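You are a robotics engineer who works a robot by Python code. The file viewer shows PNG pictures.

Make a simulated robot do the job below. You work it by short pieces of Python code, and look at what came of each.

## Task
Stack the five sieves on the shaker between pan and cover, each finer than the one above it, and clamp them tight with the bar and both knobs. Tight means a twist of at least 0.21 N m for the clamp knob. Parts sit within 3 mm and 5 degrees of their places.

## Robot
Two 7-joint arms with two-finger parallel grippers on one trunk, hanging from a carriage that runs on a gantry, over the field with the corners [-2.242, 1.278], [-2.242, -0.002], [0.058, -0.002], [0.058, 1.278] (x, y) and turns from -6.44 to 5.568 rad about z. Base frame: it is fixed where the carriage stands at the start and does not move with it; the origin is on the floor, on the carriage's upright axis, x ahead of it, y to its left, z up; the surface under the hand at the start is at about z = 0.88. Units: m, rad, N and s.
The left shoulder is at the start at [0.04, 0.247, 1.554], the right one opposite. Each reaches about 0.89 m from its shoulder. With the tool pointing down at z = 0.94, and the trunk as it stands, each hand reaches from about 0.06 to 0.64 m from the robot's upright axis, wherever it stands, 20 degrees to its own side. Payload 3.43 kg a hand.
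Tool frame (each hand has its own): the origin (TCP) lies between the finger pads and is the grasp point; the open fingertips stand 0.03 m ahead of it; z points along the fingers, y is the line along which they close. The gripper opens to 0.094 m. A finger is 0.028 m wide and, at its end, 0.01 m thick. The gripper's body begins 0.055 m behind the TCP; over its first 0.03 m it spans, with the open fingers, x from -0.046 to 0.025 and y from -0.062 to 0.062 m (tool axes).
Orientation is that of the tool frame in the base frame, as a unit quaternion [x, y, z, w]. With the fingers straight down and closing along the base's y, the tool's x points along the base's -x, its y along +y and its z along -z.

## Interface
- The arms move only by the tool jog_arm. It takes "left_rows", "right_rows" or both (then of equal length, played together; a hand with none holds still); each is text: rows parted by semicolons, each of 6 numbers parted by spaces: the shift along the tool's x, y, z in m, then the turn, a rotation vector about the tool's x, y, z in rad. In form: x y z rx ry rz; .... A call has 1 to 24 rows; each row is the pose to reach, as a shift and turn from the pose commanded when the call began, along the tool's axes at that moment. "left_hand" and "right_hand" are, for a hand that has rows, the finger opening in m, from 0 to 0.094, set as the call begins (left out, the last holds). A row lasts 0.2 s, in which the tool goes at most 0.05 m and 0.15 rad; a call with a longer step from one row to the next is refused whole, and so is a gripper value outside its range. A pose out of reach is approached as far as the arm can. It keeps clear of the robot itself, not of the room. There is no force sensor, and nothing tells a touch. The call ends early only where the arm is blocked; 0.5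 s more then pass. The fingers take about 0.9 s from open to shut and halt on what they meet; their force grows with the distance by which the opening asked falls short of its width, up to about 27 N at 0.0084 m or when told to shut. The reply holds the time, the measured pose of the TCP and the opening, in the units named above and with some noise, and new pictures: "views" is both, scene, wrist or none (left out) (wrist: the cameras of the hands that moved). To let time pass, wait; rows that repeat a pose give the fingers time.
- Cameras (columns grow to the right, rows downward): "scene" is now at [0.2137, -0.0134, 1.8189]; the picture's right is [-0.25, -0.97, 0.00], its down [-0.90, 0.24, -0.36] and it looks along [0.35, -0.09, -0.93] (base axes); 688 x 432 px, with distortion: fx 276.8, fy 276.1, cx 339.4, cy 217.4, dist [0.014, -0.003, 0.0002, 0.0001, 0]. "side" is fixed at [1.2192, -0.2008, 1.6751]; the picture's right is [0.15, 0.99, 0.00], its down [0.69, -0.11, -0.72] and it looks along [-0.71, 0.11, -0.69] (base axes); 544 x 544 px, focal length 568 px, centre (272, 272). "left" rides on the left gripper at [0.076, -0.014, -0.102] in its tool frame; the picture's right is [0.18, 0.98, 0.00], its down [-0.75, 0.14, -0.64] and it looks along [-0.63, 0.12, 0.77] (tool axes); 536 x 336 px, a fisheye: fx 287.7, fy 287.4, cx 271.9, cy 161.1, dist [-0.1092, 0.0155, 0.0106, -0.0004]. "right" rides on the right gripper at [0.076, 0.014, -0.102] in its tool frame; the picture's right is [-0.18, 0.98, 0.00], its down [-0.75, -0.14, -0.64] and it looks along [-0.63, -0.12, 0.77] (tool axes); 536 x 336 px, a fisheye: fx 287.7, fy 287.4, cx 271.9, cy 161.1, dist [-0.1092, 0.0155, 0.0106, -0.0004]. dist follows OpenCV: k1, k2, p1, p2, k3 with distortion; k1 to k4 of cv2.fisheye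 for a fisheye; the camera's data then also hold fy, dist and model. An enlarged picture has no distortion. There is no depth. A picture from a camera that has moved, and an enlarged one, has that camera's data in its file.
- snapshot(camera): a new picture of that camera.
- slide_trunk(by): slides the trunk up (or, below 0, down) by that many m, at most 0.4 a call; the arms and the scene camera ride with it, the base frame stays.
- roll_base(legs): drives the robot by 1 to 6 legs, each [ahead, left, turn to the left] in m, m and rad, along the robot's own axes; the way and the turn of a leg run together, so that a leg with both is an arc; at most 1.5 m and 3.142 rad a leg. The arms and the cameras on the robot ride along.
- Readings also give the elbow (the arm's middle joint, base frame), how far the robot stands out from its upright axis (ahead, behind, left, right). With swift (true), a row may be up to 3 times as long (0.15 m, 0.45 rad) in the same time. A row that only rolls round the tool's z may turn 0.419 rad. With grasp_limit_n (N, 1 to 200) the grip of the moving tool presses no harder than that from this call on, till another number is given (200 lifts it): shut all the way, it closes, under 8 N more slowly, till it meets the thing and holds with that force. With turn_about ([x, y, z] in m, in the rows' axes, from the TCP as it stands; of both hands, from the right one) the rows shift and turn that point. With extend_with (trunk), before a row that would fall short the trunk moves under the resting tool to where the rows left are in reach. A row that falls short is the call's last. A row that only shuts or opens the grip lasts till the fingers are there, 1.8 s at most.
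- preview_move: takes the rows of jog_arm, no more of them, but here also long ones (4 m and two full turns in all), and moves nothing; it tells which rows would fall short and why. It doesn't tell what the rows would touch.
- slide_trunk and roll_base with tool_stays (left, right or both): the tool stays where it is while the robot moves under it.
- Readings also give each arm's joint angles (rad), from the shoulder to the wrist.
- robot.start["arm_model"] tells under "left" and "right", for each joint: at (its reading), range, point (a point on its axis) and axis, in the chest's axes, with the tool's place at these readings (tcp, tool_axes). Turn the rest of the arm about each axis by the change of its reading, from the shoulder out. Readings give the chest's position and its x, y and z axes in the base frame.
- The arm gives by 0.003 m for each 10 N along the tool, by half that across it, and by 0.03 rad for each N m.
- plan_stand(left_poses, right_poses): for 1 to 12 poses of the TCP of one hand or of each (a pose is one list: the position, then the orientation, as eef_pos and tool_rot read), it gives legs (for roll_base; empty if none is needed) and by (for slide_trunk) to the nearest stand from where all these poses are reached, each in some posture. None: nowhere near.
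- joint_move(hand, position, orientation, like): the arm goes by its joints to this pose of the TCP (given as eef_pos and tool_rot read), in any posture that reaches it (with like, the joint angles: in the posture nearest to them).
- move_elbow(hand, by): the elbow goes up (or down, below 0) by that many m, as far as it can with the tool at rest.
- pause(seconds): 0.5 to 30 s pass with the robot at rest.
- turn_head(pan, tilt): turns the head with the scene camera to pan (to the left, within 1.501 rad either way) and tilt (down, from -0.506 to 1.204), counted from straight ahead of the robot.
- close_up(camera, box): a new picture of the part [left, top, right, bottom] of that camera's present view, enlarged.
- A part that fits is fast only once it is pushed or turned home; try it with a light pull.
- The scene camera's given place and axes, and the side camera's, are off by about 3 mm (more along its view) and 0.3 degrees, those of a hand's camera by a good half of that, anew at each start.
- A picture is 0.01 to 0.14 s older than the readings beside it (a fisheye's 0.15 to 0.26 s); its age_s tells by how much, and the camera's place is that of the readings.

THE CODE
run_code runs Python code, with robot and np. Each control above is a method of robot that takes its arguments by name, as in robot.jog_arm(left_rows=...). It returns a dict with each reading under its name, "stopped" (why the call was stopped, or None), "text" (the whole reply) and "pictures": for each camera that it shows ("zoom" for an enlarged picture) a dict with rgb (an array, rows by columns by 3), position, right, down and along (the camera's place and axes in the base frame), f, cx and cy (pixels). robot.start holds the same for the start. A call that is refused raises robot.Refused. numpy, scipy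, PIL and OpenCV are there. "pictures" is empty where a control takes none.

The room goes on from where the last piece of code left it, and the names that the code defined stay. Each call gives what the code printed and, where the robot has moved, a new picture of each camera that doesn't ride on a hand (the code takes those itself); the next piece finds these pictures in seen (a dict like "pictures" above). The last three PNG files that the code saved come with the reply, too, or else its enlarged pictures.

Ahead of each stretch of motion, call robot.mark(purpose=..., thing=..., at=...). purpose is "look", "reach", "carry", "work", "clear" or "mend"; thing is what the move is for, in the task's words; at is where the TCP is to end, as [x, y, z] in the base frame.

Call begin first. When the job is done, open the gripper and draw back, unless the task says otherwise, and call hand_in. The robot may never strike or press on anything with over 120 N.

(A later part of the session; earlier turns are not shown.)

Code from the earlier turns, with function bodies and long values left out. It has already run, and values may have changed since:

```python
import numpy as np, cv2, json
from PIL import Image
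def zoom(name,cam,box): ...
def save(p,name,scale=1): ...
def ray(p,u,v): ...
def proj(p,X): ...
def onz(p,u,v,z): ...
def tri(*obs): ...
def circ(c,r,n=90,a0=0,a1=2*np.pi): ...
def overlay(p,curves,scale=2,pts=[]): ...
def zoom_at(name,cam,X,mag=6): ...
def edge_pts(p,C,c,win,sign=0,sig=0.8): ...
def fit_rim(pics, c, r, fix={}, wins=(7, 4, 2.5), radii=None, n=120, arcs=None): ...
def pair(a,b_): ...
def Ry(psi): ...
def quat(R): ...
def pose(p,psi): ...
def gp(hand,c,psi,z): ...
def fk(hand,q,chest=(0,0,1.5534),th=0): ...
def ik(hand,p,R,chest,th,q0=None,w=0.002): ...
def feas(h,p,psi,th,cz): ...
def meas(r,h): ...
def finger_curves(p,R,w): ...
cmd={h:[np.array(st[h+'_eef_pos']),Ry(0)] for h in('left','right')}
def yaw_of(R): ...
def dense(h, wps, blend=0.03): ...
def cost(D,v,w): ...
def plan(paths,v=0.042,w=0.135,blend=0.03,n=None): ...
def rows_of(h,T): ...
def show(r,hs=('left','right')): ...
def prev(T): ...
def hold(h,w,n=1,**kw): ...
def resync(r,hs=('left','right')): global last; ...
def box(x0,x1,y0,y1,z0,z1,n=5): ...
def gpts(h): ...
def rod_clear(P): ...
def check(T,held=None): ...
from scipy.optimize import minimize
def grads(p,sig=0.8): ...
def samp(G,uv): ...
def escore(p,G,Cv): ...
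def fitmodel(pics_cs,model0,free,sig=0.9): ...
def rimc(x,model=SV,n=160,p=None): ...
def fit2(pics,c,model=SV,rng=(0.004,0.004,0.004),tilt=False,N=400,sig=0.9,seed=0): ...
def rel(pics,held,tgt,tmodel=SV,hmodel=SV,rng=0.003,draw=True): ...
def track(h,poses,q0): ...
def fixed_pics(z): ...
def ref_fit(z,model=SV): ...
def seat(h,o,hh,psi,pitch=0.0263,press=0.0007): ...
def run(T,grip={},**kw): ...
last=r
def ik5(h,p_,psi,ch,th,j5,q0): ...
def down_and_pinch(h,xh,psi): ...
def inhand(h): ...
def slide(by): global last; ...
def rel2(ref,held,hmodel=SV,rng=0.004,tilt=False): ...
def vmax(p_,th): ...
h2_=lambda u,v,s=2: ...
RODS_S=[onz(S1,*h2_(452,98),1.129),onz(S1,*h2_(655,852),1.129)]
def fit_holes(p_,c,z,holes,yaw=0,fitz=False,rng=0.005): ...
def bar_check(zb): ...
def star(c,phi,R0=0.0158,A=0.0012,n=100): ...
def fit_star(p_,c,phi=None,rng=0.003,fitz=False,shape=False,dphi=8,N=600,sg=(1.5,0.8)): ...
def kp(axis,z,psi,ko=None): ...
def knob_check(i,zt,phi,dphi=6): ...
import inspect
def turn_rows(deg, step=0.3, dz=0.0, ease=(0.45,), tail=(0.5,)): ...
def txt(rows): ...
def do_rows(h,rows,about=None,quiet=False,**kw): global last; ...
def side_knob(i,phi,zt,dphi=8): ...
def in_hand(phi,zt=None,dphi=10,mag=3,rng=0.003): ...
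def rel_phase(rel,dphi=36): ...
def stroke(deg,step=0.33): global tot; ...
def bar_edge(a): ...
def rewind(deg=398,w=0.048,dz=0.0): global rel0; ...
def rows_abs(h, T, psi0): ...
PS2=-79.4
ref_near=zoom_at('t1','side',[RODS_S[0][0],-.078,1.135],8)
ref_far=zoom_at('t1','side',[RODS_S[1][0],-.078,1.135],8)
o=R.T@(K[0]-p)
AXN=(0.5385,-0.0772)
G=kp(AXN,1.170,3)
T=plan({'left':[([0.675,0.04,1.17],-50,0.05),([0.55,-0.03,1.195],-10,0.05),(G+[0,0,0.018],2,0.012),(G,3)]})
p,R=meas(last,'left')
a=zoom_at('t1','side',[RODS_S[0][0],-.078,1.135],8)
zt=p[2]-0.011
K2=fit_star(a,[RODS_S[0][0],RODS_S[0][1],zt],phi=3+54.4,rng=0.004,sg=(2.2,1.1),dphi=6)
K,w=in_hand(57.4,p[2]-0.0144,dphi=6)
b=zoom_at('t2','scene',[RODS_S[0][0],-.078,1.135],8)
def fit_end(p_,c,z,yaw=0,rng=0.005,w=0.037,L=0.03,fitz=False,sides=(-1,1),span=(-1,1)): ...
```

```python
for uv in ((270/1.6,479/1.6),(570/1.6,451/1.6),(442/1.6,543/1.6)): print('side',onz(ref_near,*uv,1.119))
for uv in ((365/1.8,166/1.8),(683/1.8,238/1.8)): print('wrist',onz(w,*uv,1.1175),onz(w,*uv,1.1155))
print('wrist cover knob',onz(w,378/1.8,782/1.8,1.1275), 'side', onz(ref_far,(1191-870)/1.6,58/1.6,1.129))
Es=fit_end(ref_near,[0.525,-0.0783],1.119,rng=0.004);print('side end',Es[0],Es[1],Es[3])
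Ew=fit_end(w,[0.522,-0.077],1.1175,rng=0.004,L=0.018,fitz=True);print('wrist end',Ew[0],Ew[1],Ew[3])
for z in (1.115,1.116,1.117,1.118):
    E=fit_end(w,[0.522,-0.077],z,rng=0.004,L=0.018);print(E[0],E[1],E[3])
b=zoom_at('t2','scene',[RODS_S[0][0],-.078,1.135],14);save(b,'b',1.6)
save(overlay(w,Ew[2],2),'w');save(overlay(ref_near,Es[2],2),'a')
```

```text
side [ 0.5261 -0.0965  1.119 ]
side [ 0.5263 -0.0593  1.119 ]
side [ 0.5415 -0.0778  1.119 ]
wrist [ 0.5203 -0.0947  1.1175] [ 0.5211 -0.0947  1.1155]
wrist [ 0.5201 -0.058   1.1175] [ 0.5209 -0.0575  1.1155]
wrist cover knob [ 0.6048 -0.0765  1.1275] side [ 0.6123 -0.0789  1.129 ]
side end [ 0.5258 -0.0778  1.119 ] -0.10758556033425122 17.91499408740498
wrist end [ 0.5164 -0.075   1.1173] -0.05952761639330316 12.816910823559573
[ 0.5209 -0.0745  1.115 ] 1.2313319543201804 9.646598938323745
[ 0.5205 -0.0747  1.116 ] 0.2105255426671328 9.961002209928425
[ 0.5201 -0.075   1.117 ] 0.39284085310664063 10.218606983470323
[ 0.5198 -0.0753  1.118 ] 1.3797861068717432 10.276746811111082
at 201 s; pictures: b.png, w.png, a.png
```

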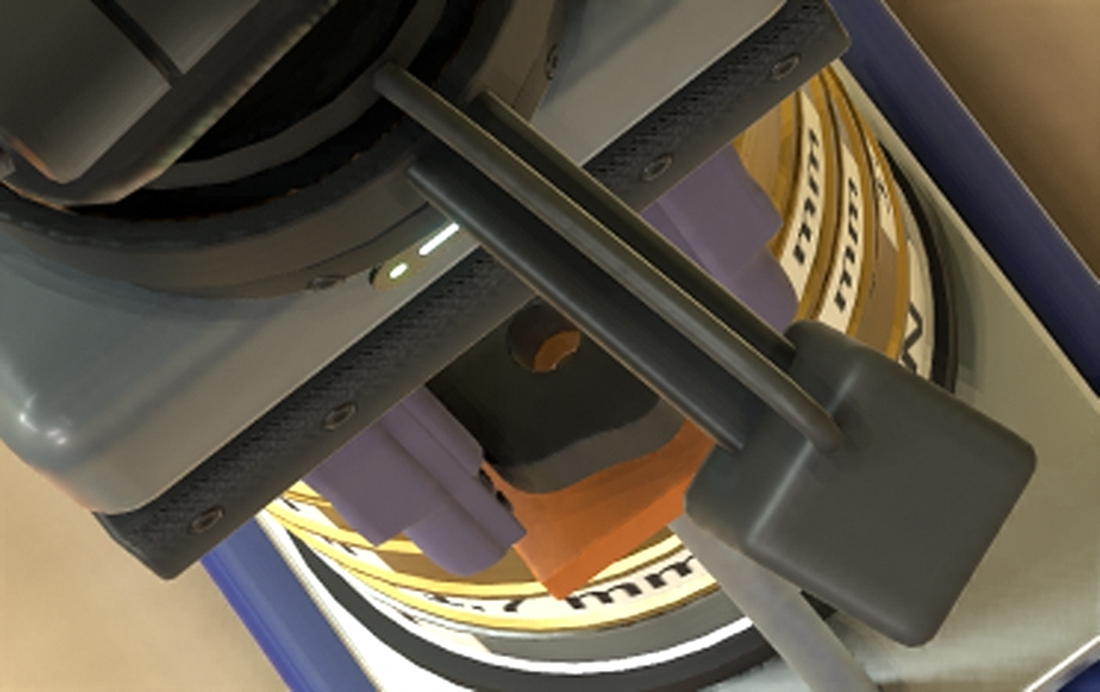

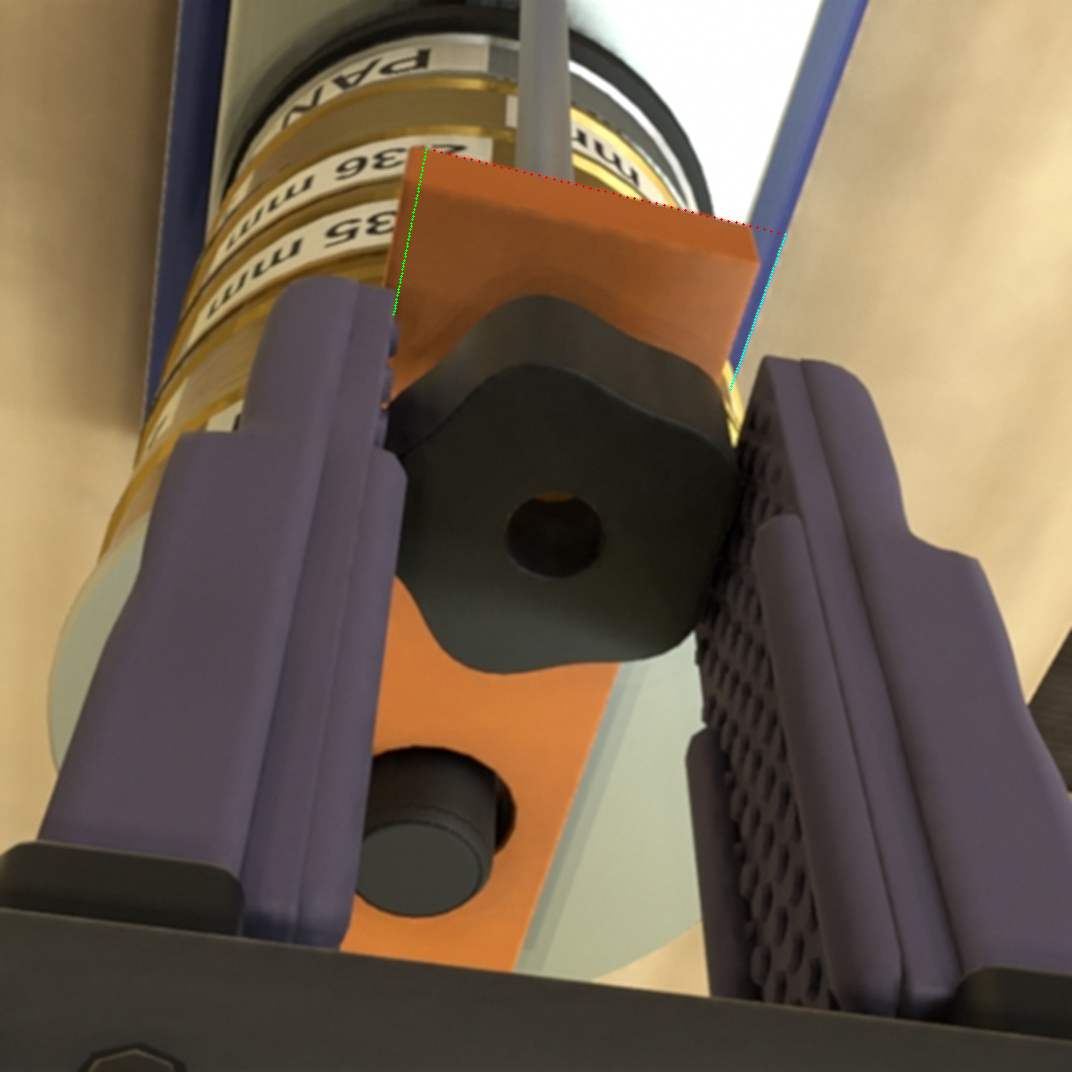

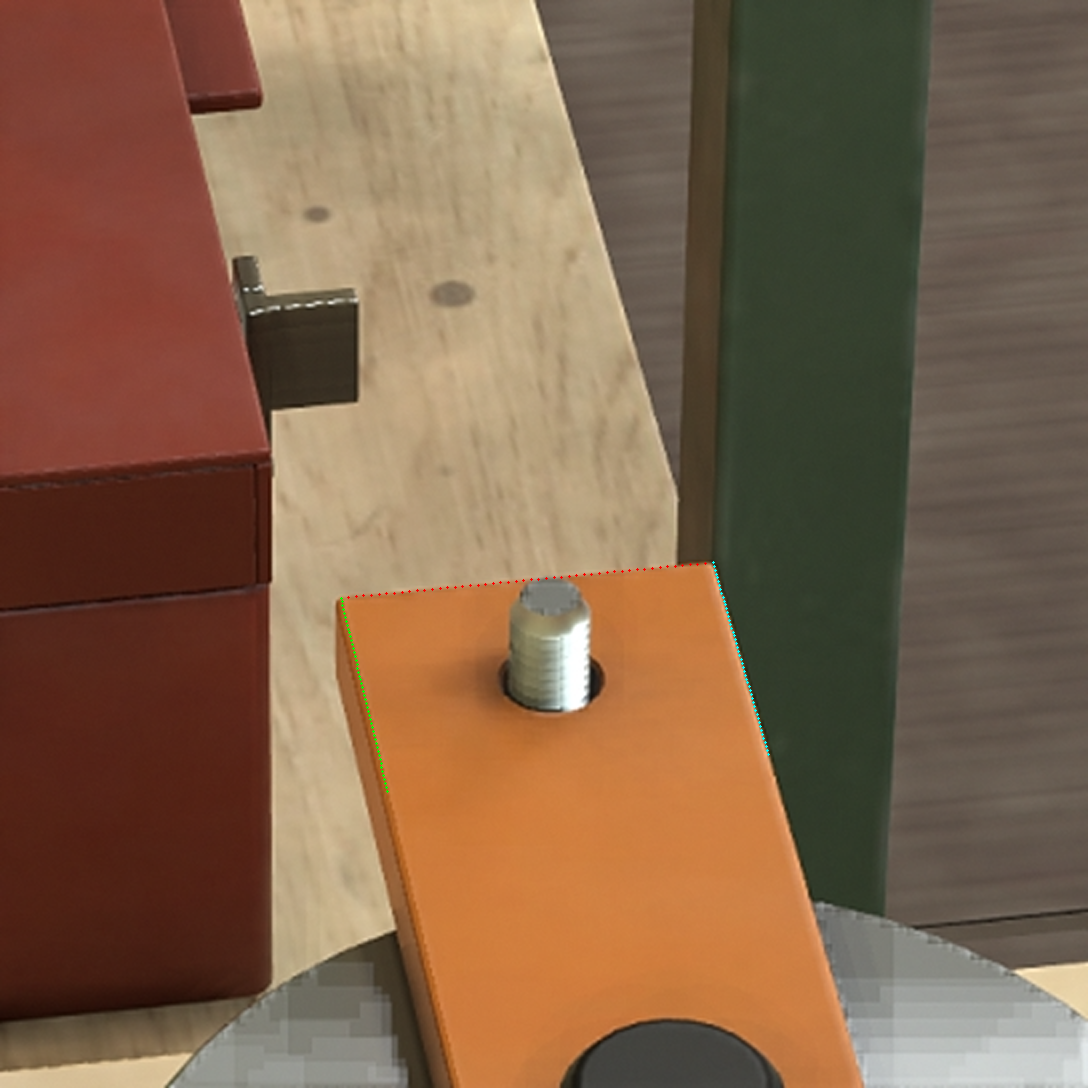

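```python
def side_off(i,phi,dz=0.0122):
    p,R=meas(last,'left');zt=p[2]-dz
    a=zoom_at('t1','side',[RODS_S[i][0],-.078,1.135],8)
    K2=fit_star(a,[RODS_S[i][0],RODS_S[i][1],zt],phi=phi,rng=0.004,sg=(2.2,1.1),dphi=6);print('side',K2[0],(K2[0]-RODS_S[i])[:2]*1000,K2[1],K2[4])
    return K2,a
P0=cmd['left'][0].copy()
T={'left':np.array([np.r_[P0+[0.0018,0.0001,-0.003],3],np.r_[P0+[0.0018,0.0001,-0.006],3]])}
r=run(T)
K2,a=side_off(0,57.4)
K,w=in_hand(57.4,meas(last,'left')[0][2]-0.0146,dphi=6)
save(overlay(a,K2[2],2,pts=[RODS_S[0]]),'a',0.9);save(w,'w',2)
```

```text
left [ 0.5365 -0.0767  1.1635] yaw 2.9 z [ 0.  0. -1.] err [-2.6016  0.4628 -0.5   ] w 0.0319 elbow [0.5055, 0.1995, 1.4904] q [1.152, 0.436, -1.545, 1.452, -1.365, -0.356, 3.004]
t 201.9 chest [0.053, 0.0017, 1.6218] [0.0529, 0.0019, -0.413] stopped None
side [ 0.5407 -0.0776  1.1513] [-0.2651  0.7218] 57.6270365065219 5.66
knob [ 0.5381 -0.0769  1.1475] in tool mm [-1.6283 -0.2948 16.0479] phi 57.1 rel to hand 54.2 4.68
at 202 s; pictures: scene, side, a.png, w.png
```

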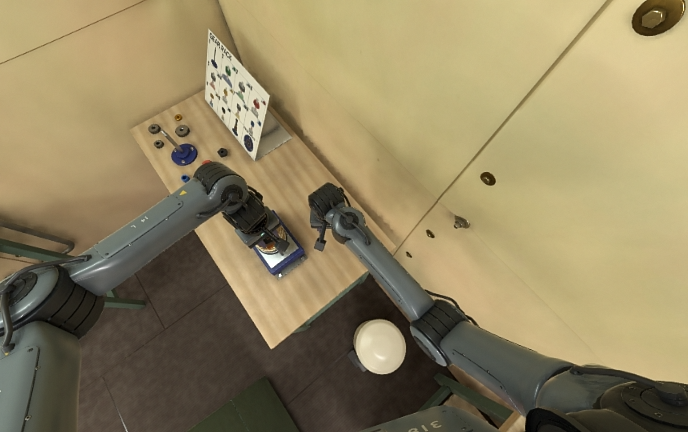

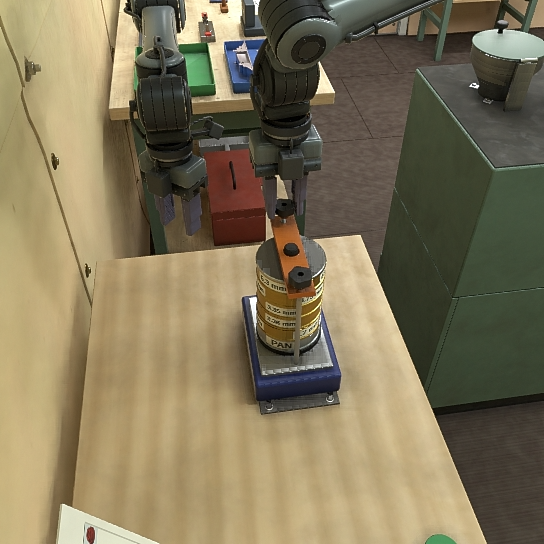

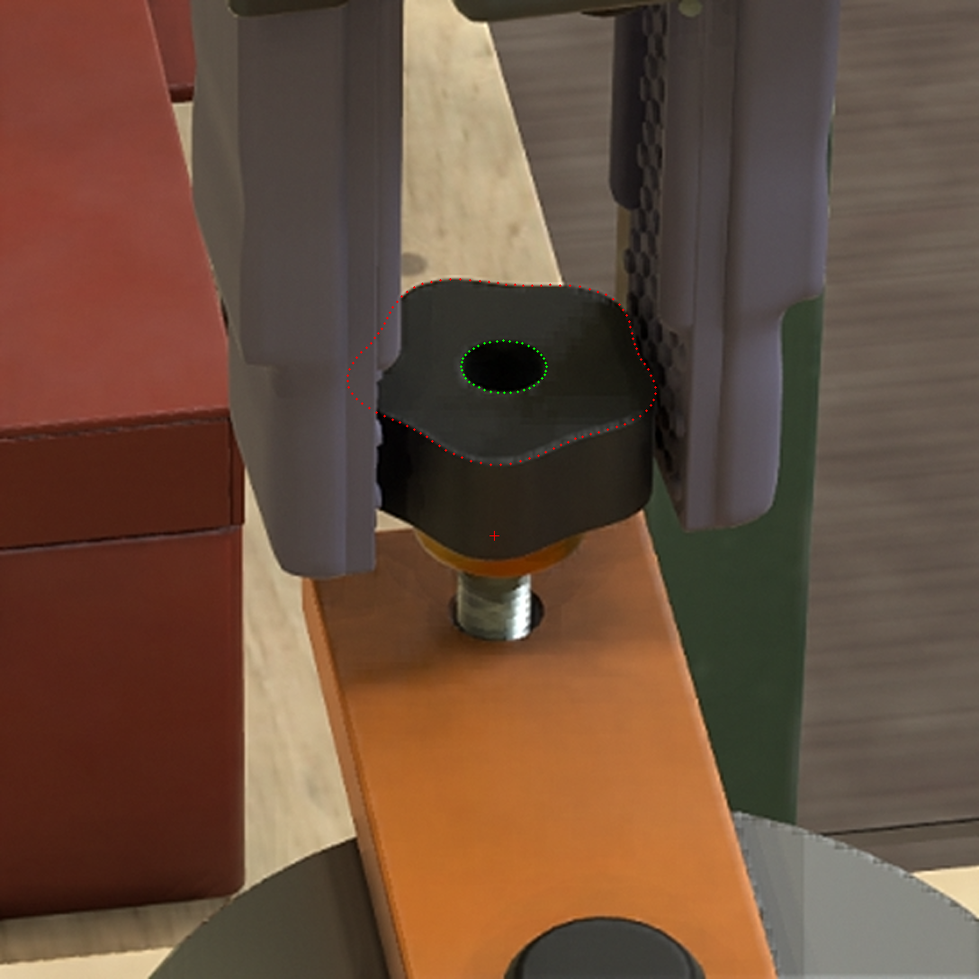

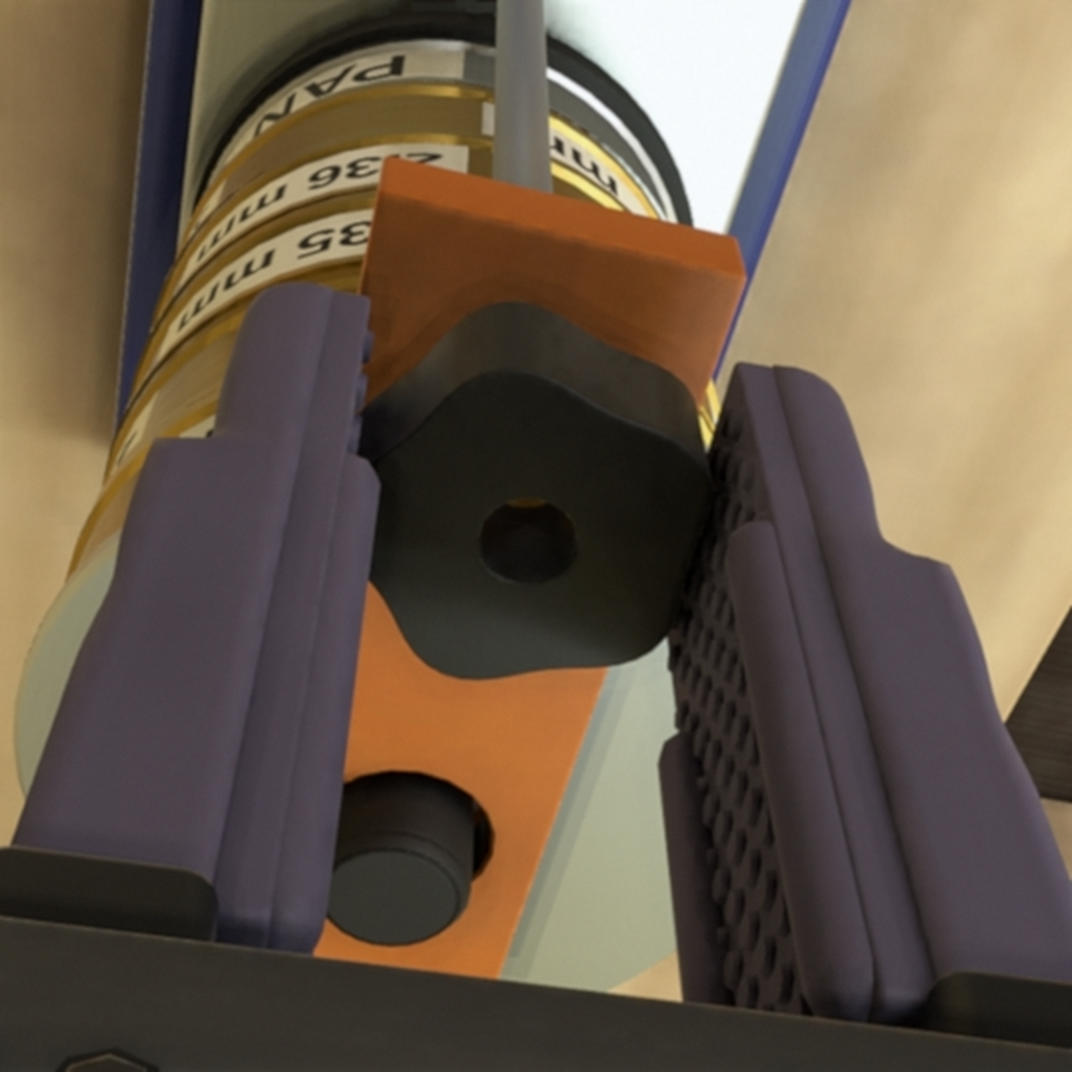

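```python
P0=cmd['left'][0].copy()
T={'left':np.array([np.r_[P0+[0.0001,-0.0004,-z],3] for z in (0.002,0.005,0.008,0.0108)])}
r=run(T)
K2,a=side_off(0,57.4)
side_knob(0,57.4,1.144)
save(overlay(a,K2[2],2,pts=[RODS_S[0]]),'a',0.9)
print(r['text'])
```

```text
left [ 0.5367 -0.0769  1.1566] yaw 3.0 z [ 0.0039  0.0021 -1.    ] err [-2.5016  0.6628  3.4   ] w 0.0319 elbow [0.5013, 0.1965, 1.4906] q [1.141, 0.426, -1.548, 1.429, -1.353, -0.365, 2.991]
t 203.1 chest [0.0534, 0.0019, 1.6221] [0.0529, 0.002, -0.413] stopped None
side [ 0.5421 -0.0783  1.1444] [ 1.0691 -0.0574] 57.075724507794135 5.85
if on axis: top 1.1436 y off 0.1 phi 57.2 5.84
time_s: 203.1
left_eef_pos: [0.5367, -0.0769, 1.1566]
left_tool_rot: [-0.026, 1.0, 0.001, 0.002]
left_gripper_width: 0.0319
left_joint angles: [1.141, 0.426, -1.548, 1.429, -1.353, -0.365, 2.991]
left_elbow: [0.5013, 0.1965, 1.4906]
right_eef_pos: [0.4709, -0.2381, 1.1024]
right_tool_rot: [0.343, 0.939, -0.002, 0.001]
right_gripper_width: 0.0419
right_joint angles: [0.234, -0.098, -0.408, 1.377, -0.002, -1.63, 0.71]
right_elbow: [0.1104, -0.2421, 1.3027]
left joints allow a turn about the tool's z of: [6.283, 0.0]
trunk travel left (down, up): [-0.775, 0.006]
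robot x, y, heading: [0.0529, 0.002, -0.413]
stands out: [0.562, 0.094, 0.428, 0.308]
chest position: [0.0534, 0.0019, 1.6221]
chest axes: [[0.9173, -0.3981, 0.0005], [0.3981, 0.9173, 0.0007], [-0.0007, -0.0004, 1.0]]
head pan, tilt: [-0.258, 1.204]
at 203 s; pictures: scene, side, a.png
```

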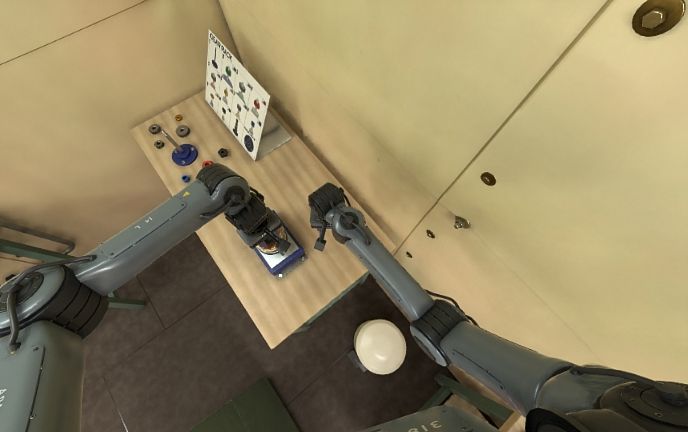

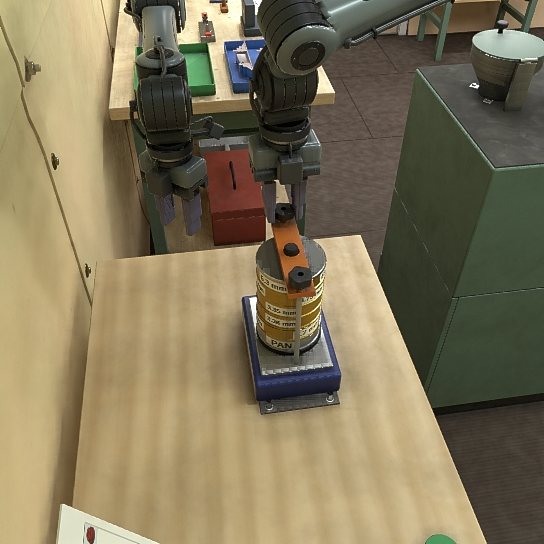

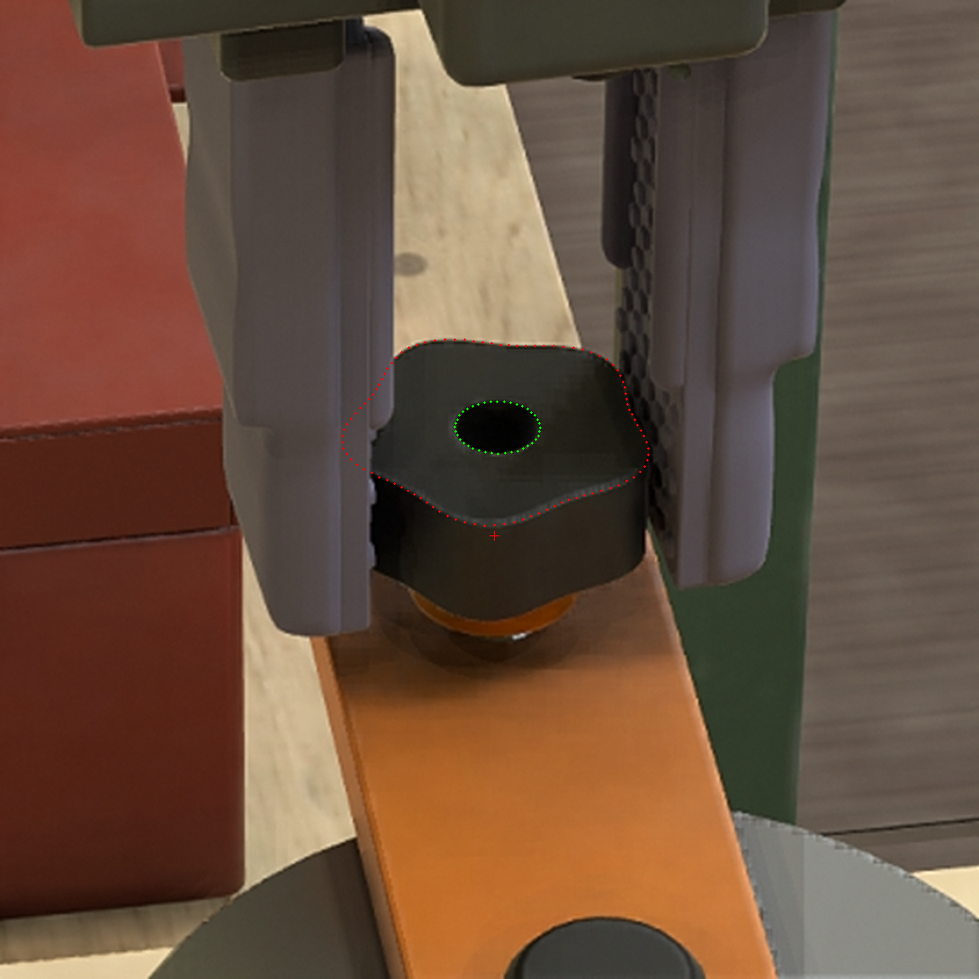

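```python
for d in (398,385,372,360,345):
    t=robot.preview_move(left_rows=txt(turn_rows(d,step=0.35)))['text'];print(d,t[:120])
    if 'every row is in reach' in t: break
SW=min(d-4,363)
robot.mark(purpose='work',thing='second clamp knob',at=[0.5375,-0.077,1.153])
KO=np.array([-0.0009,0,0])
r=do_rows('left',turn_rows(SW,step=0.35),about=KO);tot=SW
rel0,K,w=rel_phase(54.4)
z_,K2,a=side_knob(0,K[1],1.1424)
save(overlay(a,K2[2],2,pts=[RODS_S[0]]),'a',0.9)
```

```text
398 left hand would fall short: row 20, 21 (row 20: joint 3, 7 at its end (1 is at the shoulder); short by 0.002 m and 0.279
385 left hand would fall short: row 20, 21 (row 20: joint 3, 7 at its end (1 is at the shoulder); short by 0.001 m and 0.052
372 every row is in reach
left [ 0.5371 -0.0776  1.1548] yaw 0.3 z [ 0.002  0.004 -1.   ] err [-2.1004 -0.0843  1.6   ] w 0.0319 elbow [0.5148, 0.1222, 1.6301] q [1.656, 0.204, -2.417, 1.553, -0.747, 0.094, -2.943]
t 207.4 chest [0.0538, 0.0007, 1.6212] [0.0529, 0.0019, -0.413] stopped None
knob [ 0.5387 -0.0763  1.1397] in tool mm [-1.5316  1.2487 15.0595] phi 55.2 rel to hand 54.8 4.72
if on axis: top 1.1423 y off 0.2 phi 56.1 5.95
at 207 s; pictures: scene, side, a.png
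```

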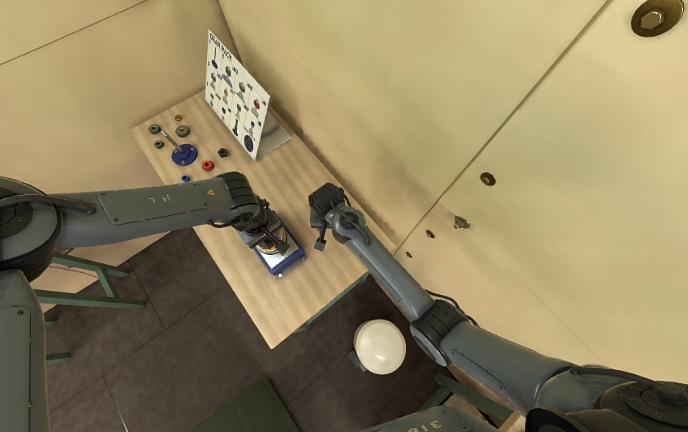

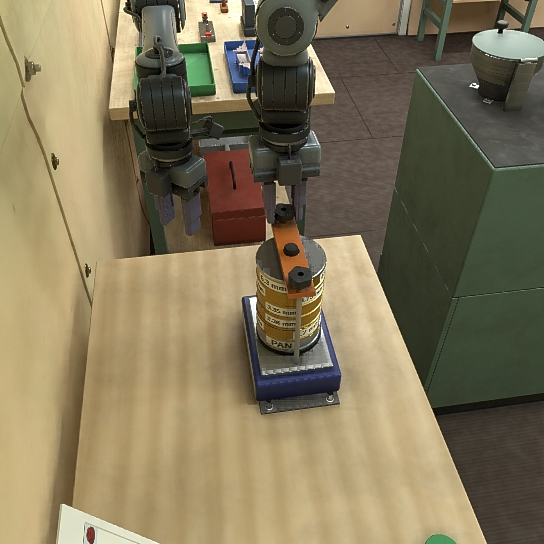

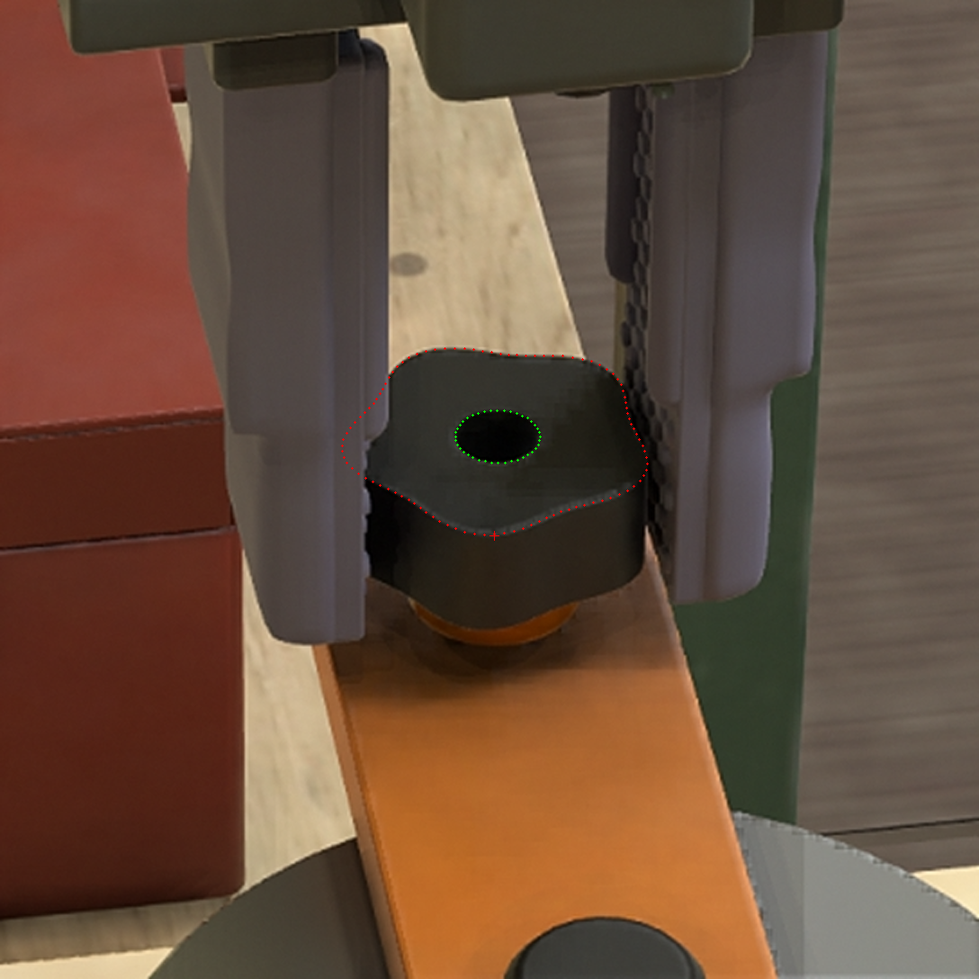

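```python
def max_back(cands=(398,385,372,360,350,335)):
    for d in cands:
        t=robot.preview_move(left_rows=txt(turn_rows(-d,step=0.41,ease=(0.6,),tail=(0.5,))))['text']
        if 'every row is in reach' in t: return d
    raise RuntimeError(t)
d=max_back();print('back',d)
d=d-3
rewind(d)
print(last['left_joint angles'],last['left_elbow'],meas(last,'left')[0],cmd['left'][0])
s,K,w=stroke(d,step=0.37)
z_,K2,a=side_knob(0,K[1],1.141)
save(overlay(a,K2[2],2,pts=[RODS_S[0]]),'a',0.9)
```

```text
back 372
knob [ 0.5378 -0.0751  1.1396] in tool mm [-0.2989  2.7065 13.1425] phi -304.6 rel to hand 46.5 6.42
knob [ 0.5371 -0.0764  1.1408] in tool mm [-0.0467  0.5227 11.3511] phi -305.1 rel to hand 45.9 4.86
[1.002, 0.408, -1.325, 1.379, -1.463, -0.506, 3.014] [0.4849, 0.1992, 1.4549] [ 0.5372 -0.077   1.1521] [ 0.5392 -0.0775  1.1532]
knob [ 0.5388 -0.0768  1.1401] in tool mm [-1.7923  0.0625 10.7204] phi -314.6 rel to hand 45.7 4.71
tot 732 yaw -0.2 lag -0.23 err [-2.2004  0.6157 -2.4   ] w 0.0316 slip -0.2 j [1.592, 0.253, -2.321, 1.531, -0.824, 0.044, -3.018] None
if on axis: top 1.1411 y off 0.1 phi -314.2 6.11
at 217 s; pictures: scene, side, a.png
```

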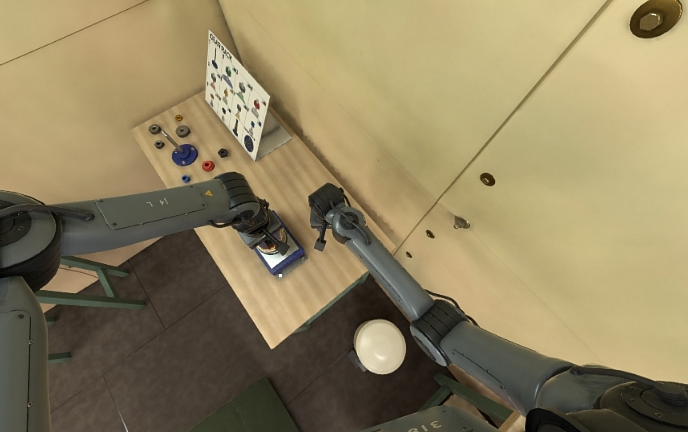

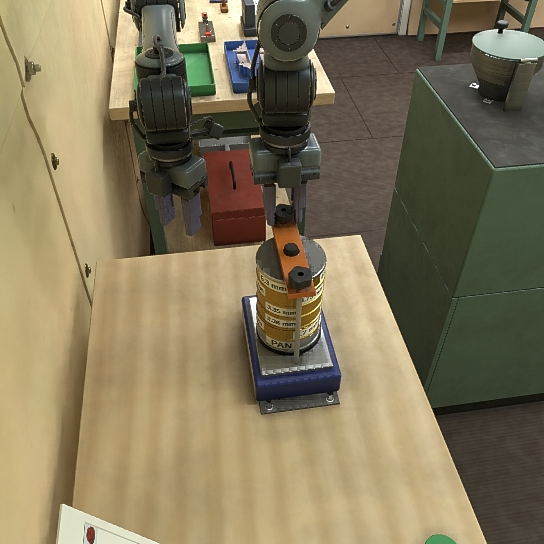

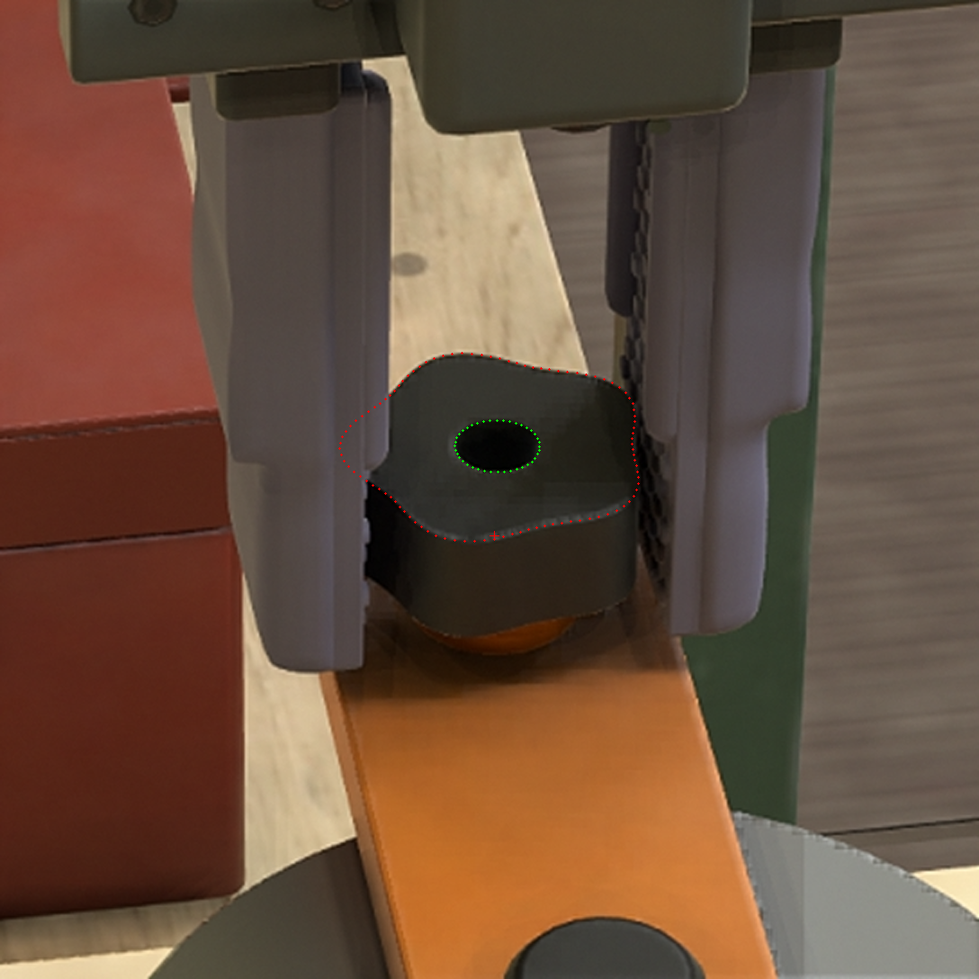

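```python
d=max_back((372,360,350,335))-3;print('back',d)
rewind(d,dz=-0.0008)
print(last['left_joint angles'],last['left_elbow'],meas(last,'left')[0],cmd['left'][0])
s,K,w=stroke(d,step=0.37)
z_,K2,a=side_knob(0,K[1],1.14)
far=zoom_at('t1','side',[RODS_S[1][0],-.078,1.135],8);print(bar_edge(far))
save(overlay(a,K2[2],2,pts=[RODS_S[0]]),'a',0.9)
```

```text
back 369
knob [ 0.538  -0.0766  1.1417] in tool mm [-1.9394  0.6193 11.0297] phi -674.7 rel to hand 36.2 6.33
knob [ 0.5376 -0.0772  1.139 ] in tool mm [ 0.4264  0.8347 13.2899] phi -675.1 rel to hand 35.9 4.77
[1.002, 0.41, -1.325, 1.382, -1.463, -0.504, 3.016] [0.4831, 0.1999, 1.4561] [ 0.5382 -0.078   1.1523] [ 0.5392 -0.0775  1.154 ]
knob [ 0.5382 -0.0763  1.1387] in tool mm [-1.2811  1.0204 13.313 ] phi -683.8 rel to hand 36.4 4.66
tot 1101 yaw -0.2 lag -0.23 err [-2.3004  0.2157 -2.    ] w 0.0305 slip 0.5 j [1.62, 0.234, -2.361, 1.541, -0.792, 0.07, -2.991] None
if on axis: top 1.1398 y off 0.1 phi -682.8 5.91
[455.54, 442.61]
at 228 s; pictures: scene, side, a.png
```

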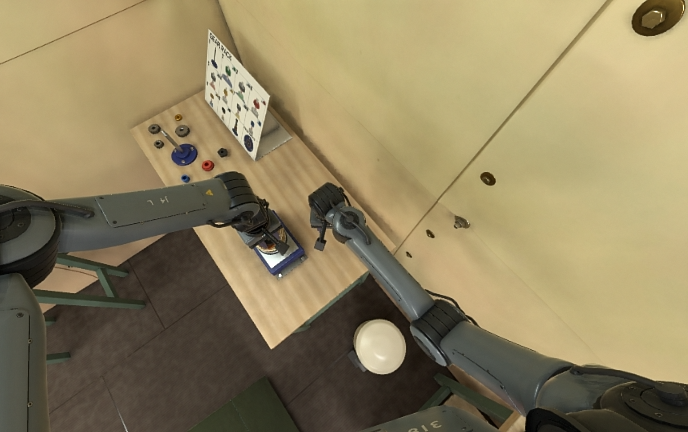

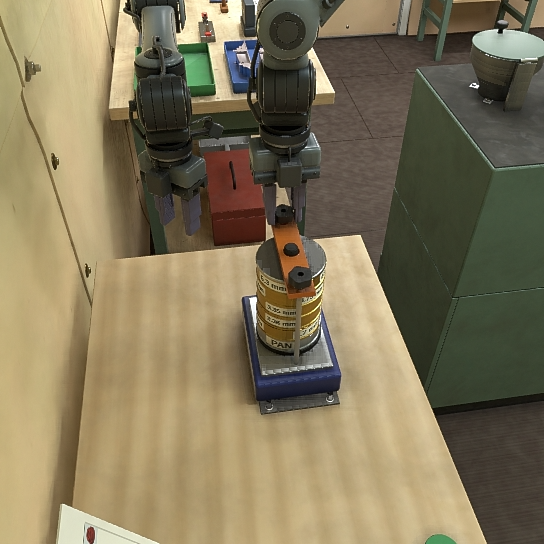

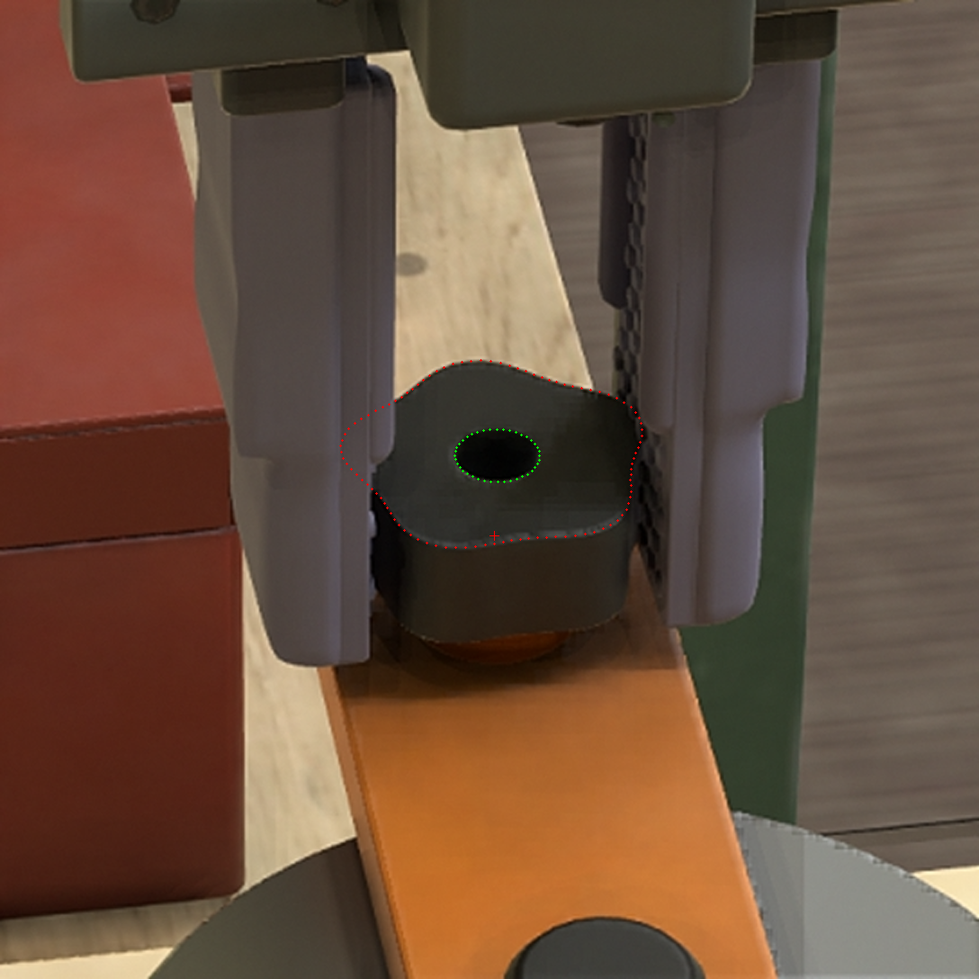

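```python
d=max_back((372,360,350,335))-3;print('back',d)
rewind(d)
ims=[]
def look2():
    a=zoom_at('t1','side',[RODS_S[0][0],-.078,1.135],8);far=zoom_at('t1','side',[RODS_S[1][0],-.078,1.135],8);print('far edge',bar_edge(far));return a,far
for dd in (189,50,45):
    s,K,w=stroke(dd,step=0.36)
    a,far=look2()
    if dd==189: side_knob(0,K[1],1.1392)
    ims.append(np.hstack([a['rgb'],np.array(Image.fromarray(overlay(w,K[2],2)).resize((544,544)))]))
    lag=(yaw_of(meas(last,'left')[1])-yaw_of(cmd['left'][1])+180)%360-180
    if abs(s)>2.5 or lag>0.6: break
save(np.vstack(ims[-3:]),'a',1.0)
```

```text
back 357
knob [ 0.5389 -0.0768  1.1398] in tool mm [-2.022   2.791  13.1081] phi -1042.2 rel to hand 40.7 5.88
knob [ 0.5383 -0.0764  1.1394] in tool mm [-0.7343  2.1144 14.2505] phi -1044.5 rel to hand 38.3 4.4
knob [ 0.5394 -0.0794  1.1388] in tool mm [ 0.2229  1.6137 13.206 ] phi -874.4 rel to hand 37.5 4.87
tot 1290 yaw 168.1 lag 0.07 err [ 0.2996 -0.1843 -2.    ] w 0.0307 slip -0.7 j [1.506, 0.318, -2.168, 1.506, -0.948, -0.028, -0.169] None
far edge [455.52, 442.64]
if on axis: top 1.1392 y off 0.1 phi -872.3 6.24
knob [ 0.5382 -0.0784  1.1377] in tool mm [ 0.0465  0.1198 14.4733] phi -924.1 rel to hand 37.7 6.33
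tot 1340 yaw 118.2 lag 0.15 err [-0.9004 -0.7843 -1.8   ] w 0.0307 slip -0.5 j [1.513, 0.312, -2.173, 1.506, -0.948, -0.016, -1.037] None
far edge [455.39, 442.57]
knob [ 0.5368 -0.0768  1.138 ] in tool mm [-1.5078  1.5941 13.6006] phi -969.2 rel to hand 37.8 5.43
tot 1385 yaw 73.0 lag 0.01 err [-1.3004 -1.1843 -2.4   ] w 0.0307 slip -0.5 j [1.538, 0.304, -2.199, 1.52, -0.934, -0.002, -1.801] None
far edge [455.22, 442.52]
at 239 s; pictures: scene, side, a.png
```

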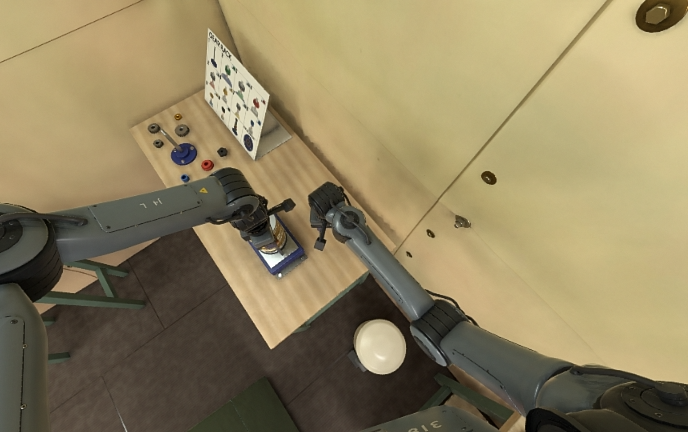

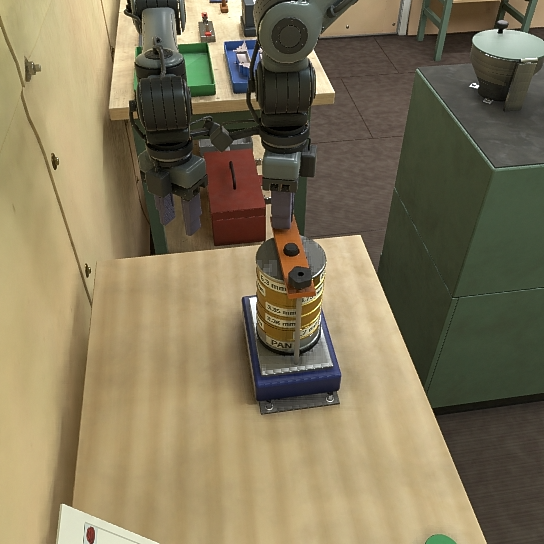

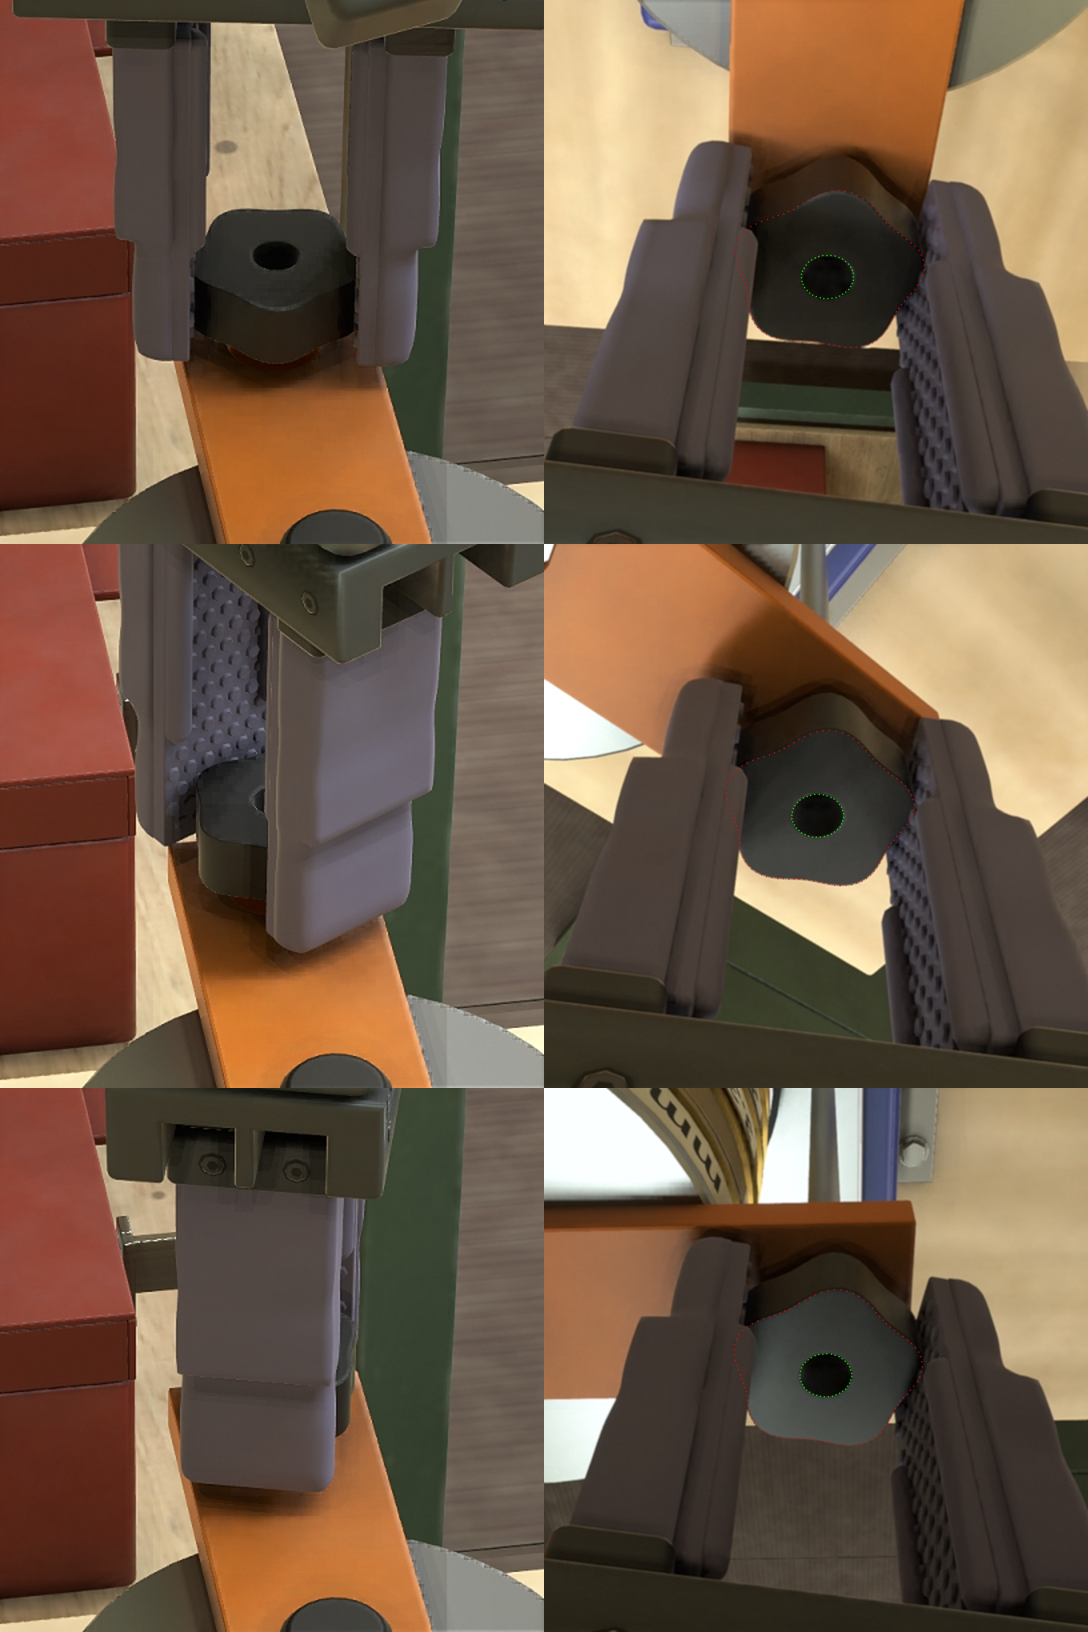

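```python
ims=[]
for dd in (37,36):
    s,K,w=stroke(dd,step=0.3)
    a,far=look2()
    ims.append(np.hstack([a['rgb'],np.array(Image.fromarray(overlay(w,K[2],2)).resize((544,544)))]))
    lag=(yaw_of(meas(last,'left')[1])-yaw_of(cmd['left'][1])+180)%360-180
    if abs(s)>3 or lag>0.8: break
side_knob(0,K[1],1.1388)
save(np.vstack(ims[-3:]),'a',1.0)
```

```text
knob [ 0.5371 -0.0769  1.1386] in tool mm [-0.5121  1.3321 12.8557] phi -1006.3 rel to hand 37.7 6.77
tot 1422 yaw 36.0 lag -0.00 err [-1.8004 -0.7843 -2.5   ] w 0.0307 slip -0.6 j [1.538, 0.297, -2.217, 1.518, -0.915, -0.003, -2.442] None
far edge [455.2, 442.45]
knob [ 0.5376 -0.0766  1.1371] in tool mm [ 0.2938  1.3362 14.5265] phi -1042.1 rel to hand 37.5 4.76
tot 1458 yaw 0.3 lag 0.34 err [-1.4004 -0.3843 -2.4   ] w 0.0307 slip -0.7 j [1.607, 0.244, -2.34, 1.539, -0.808, 0.052, -2.995] None
far edge [455.03, 442.34]
if on axis: top 1.1386 y off 0.1 phi -1041.9 5.91
at 242 s; pictures: scene, side, a.png
```

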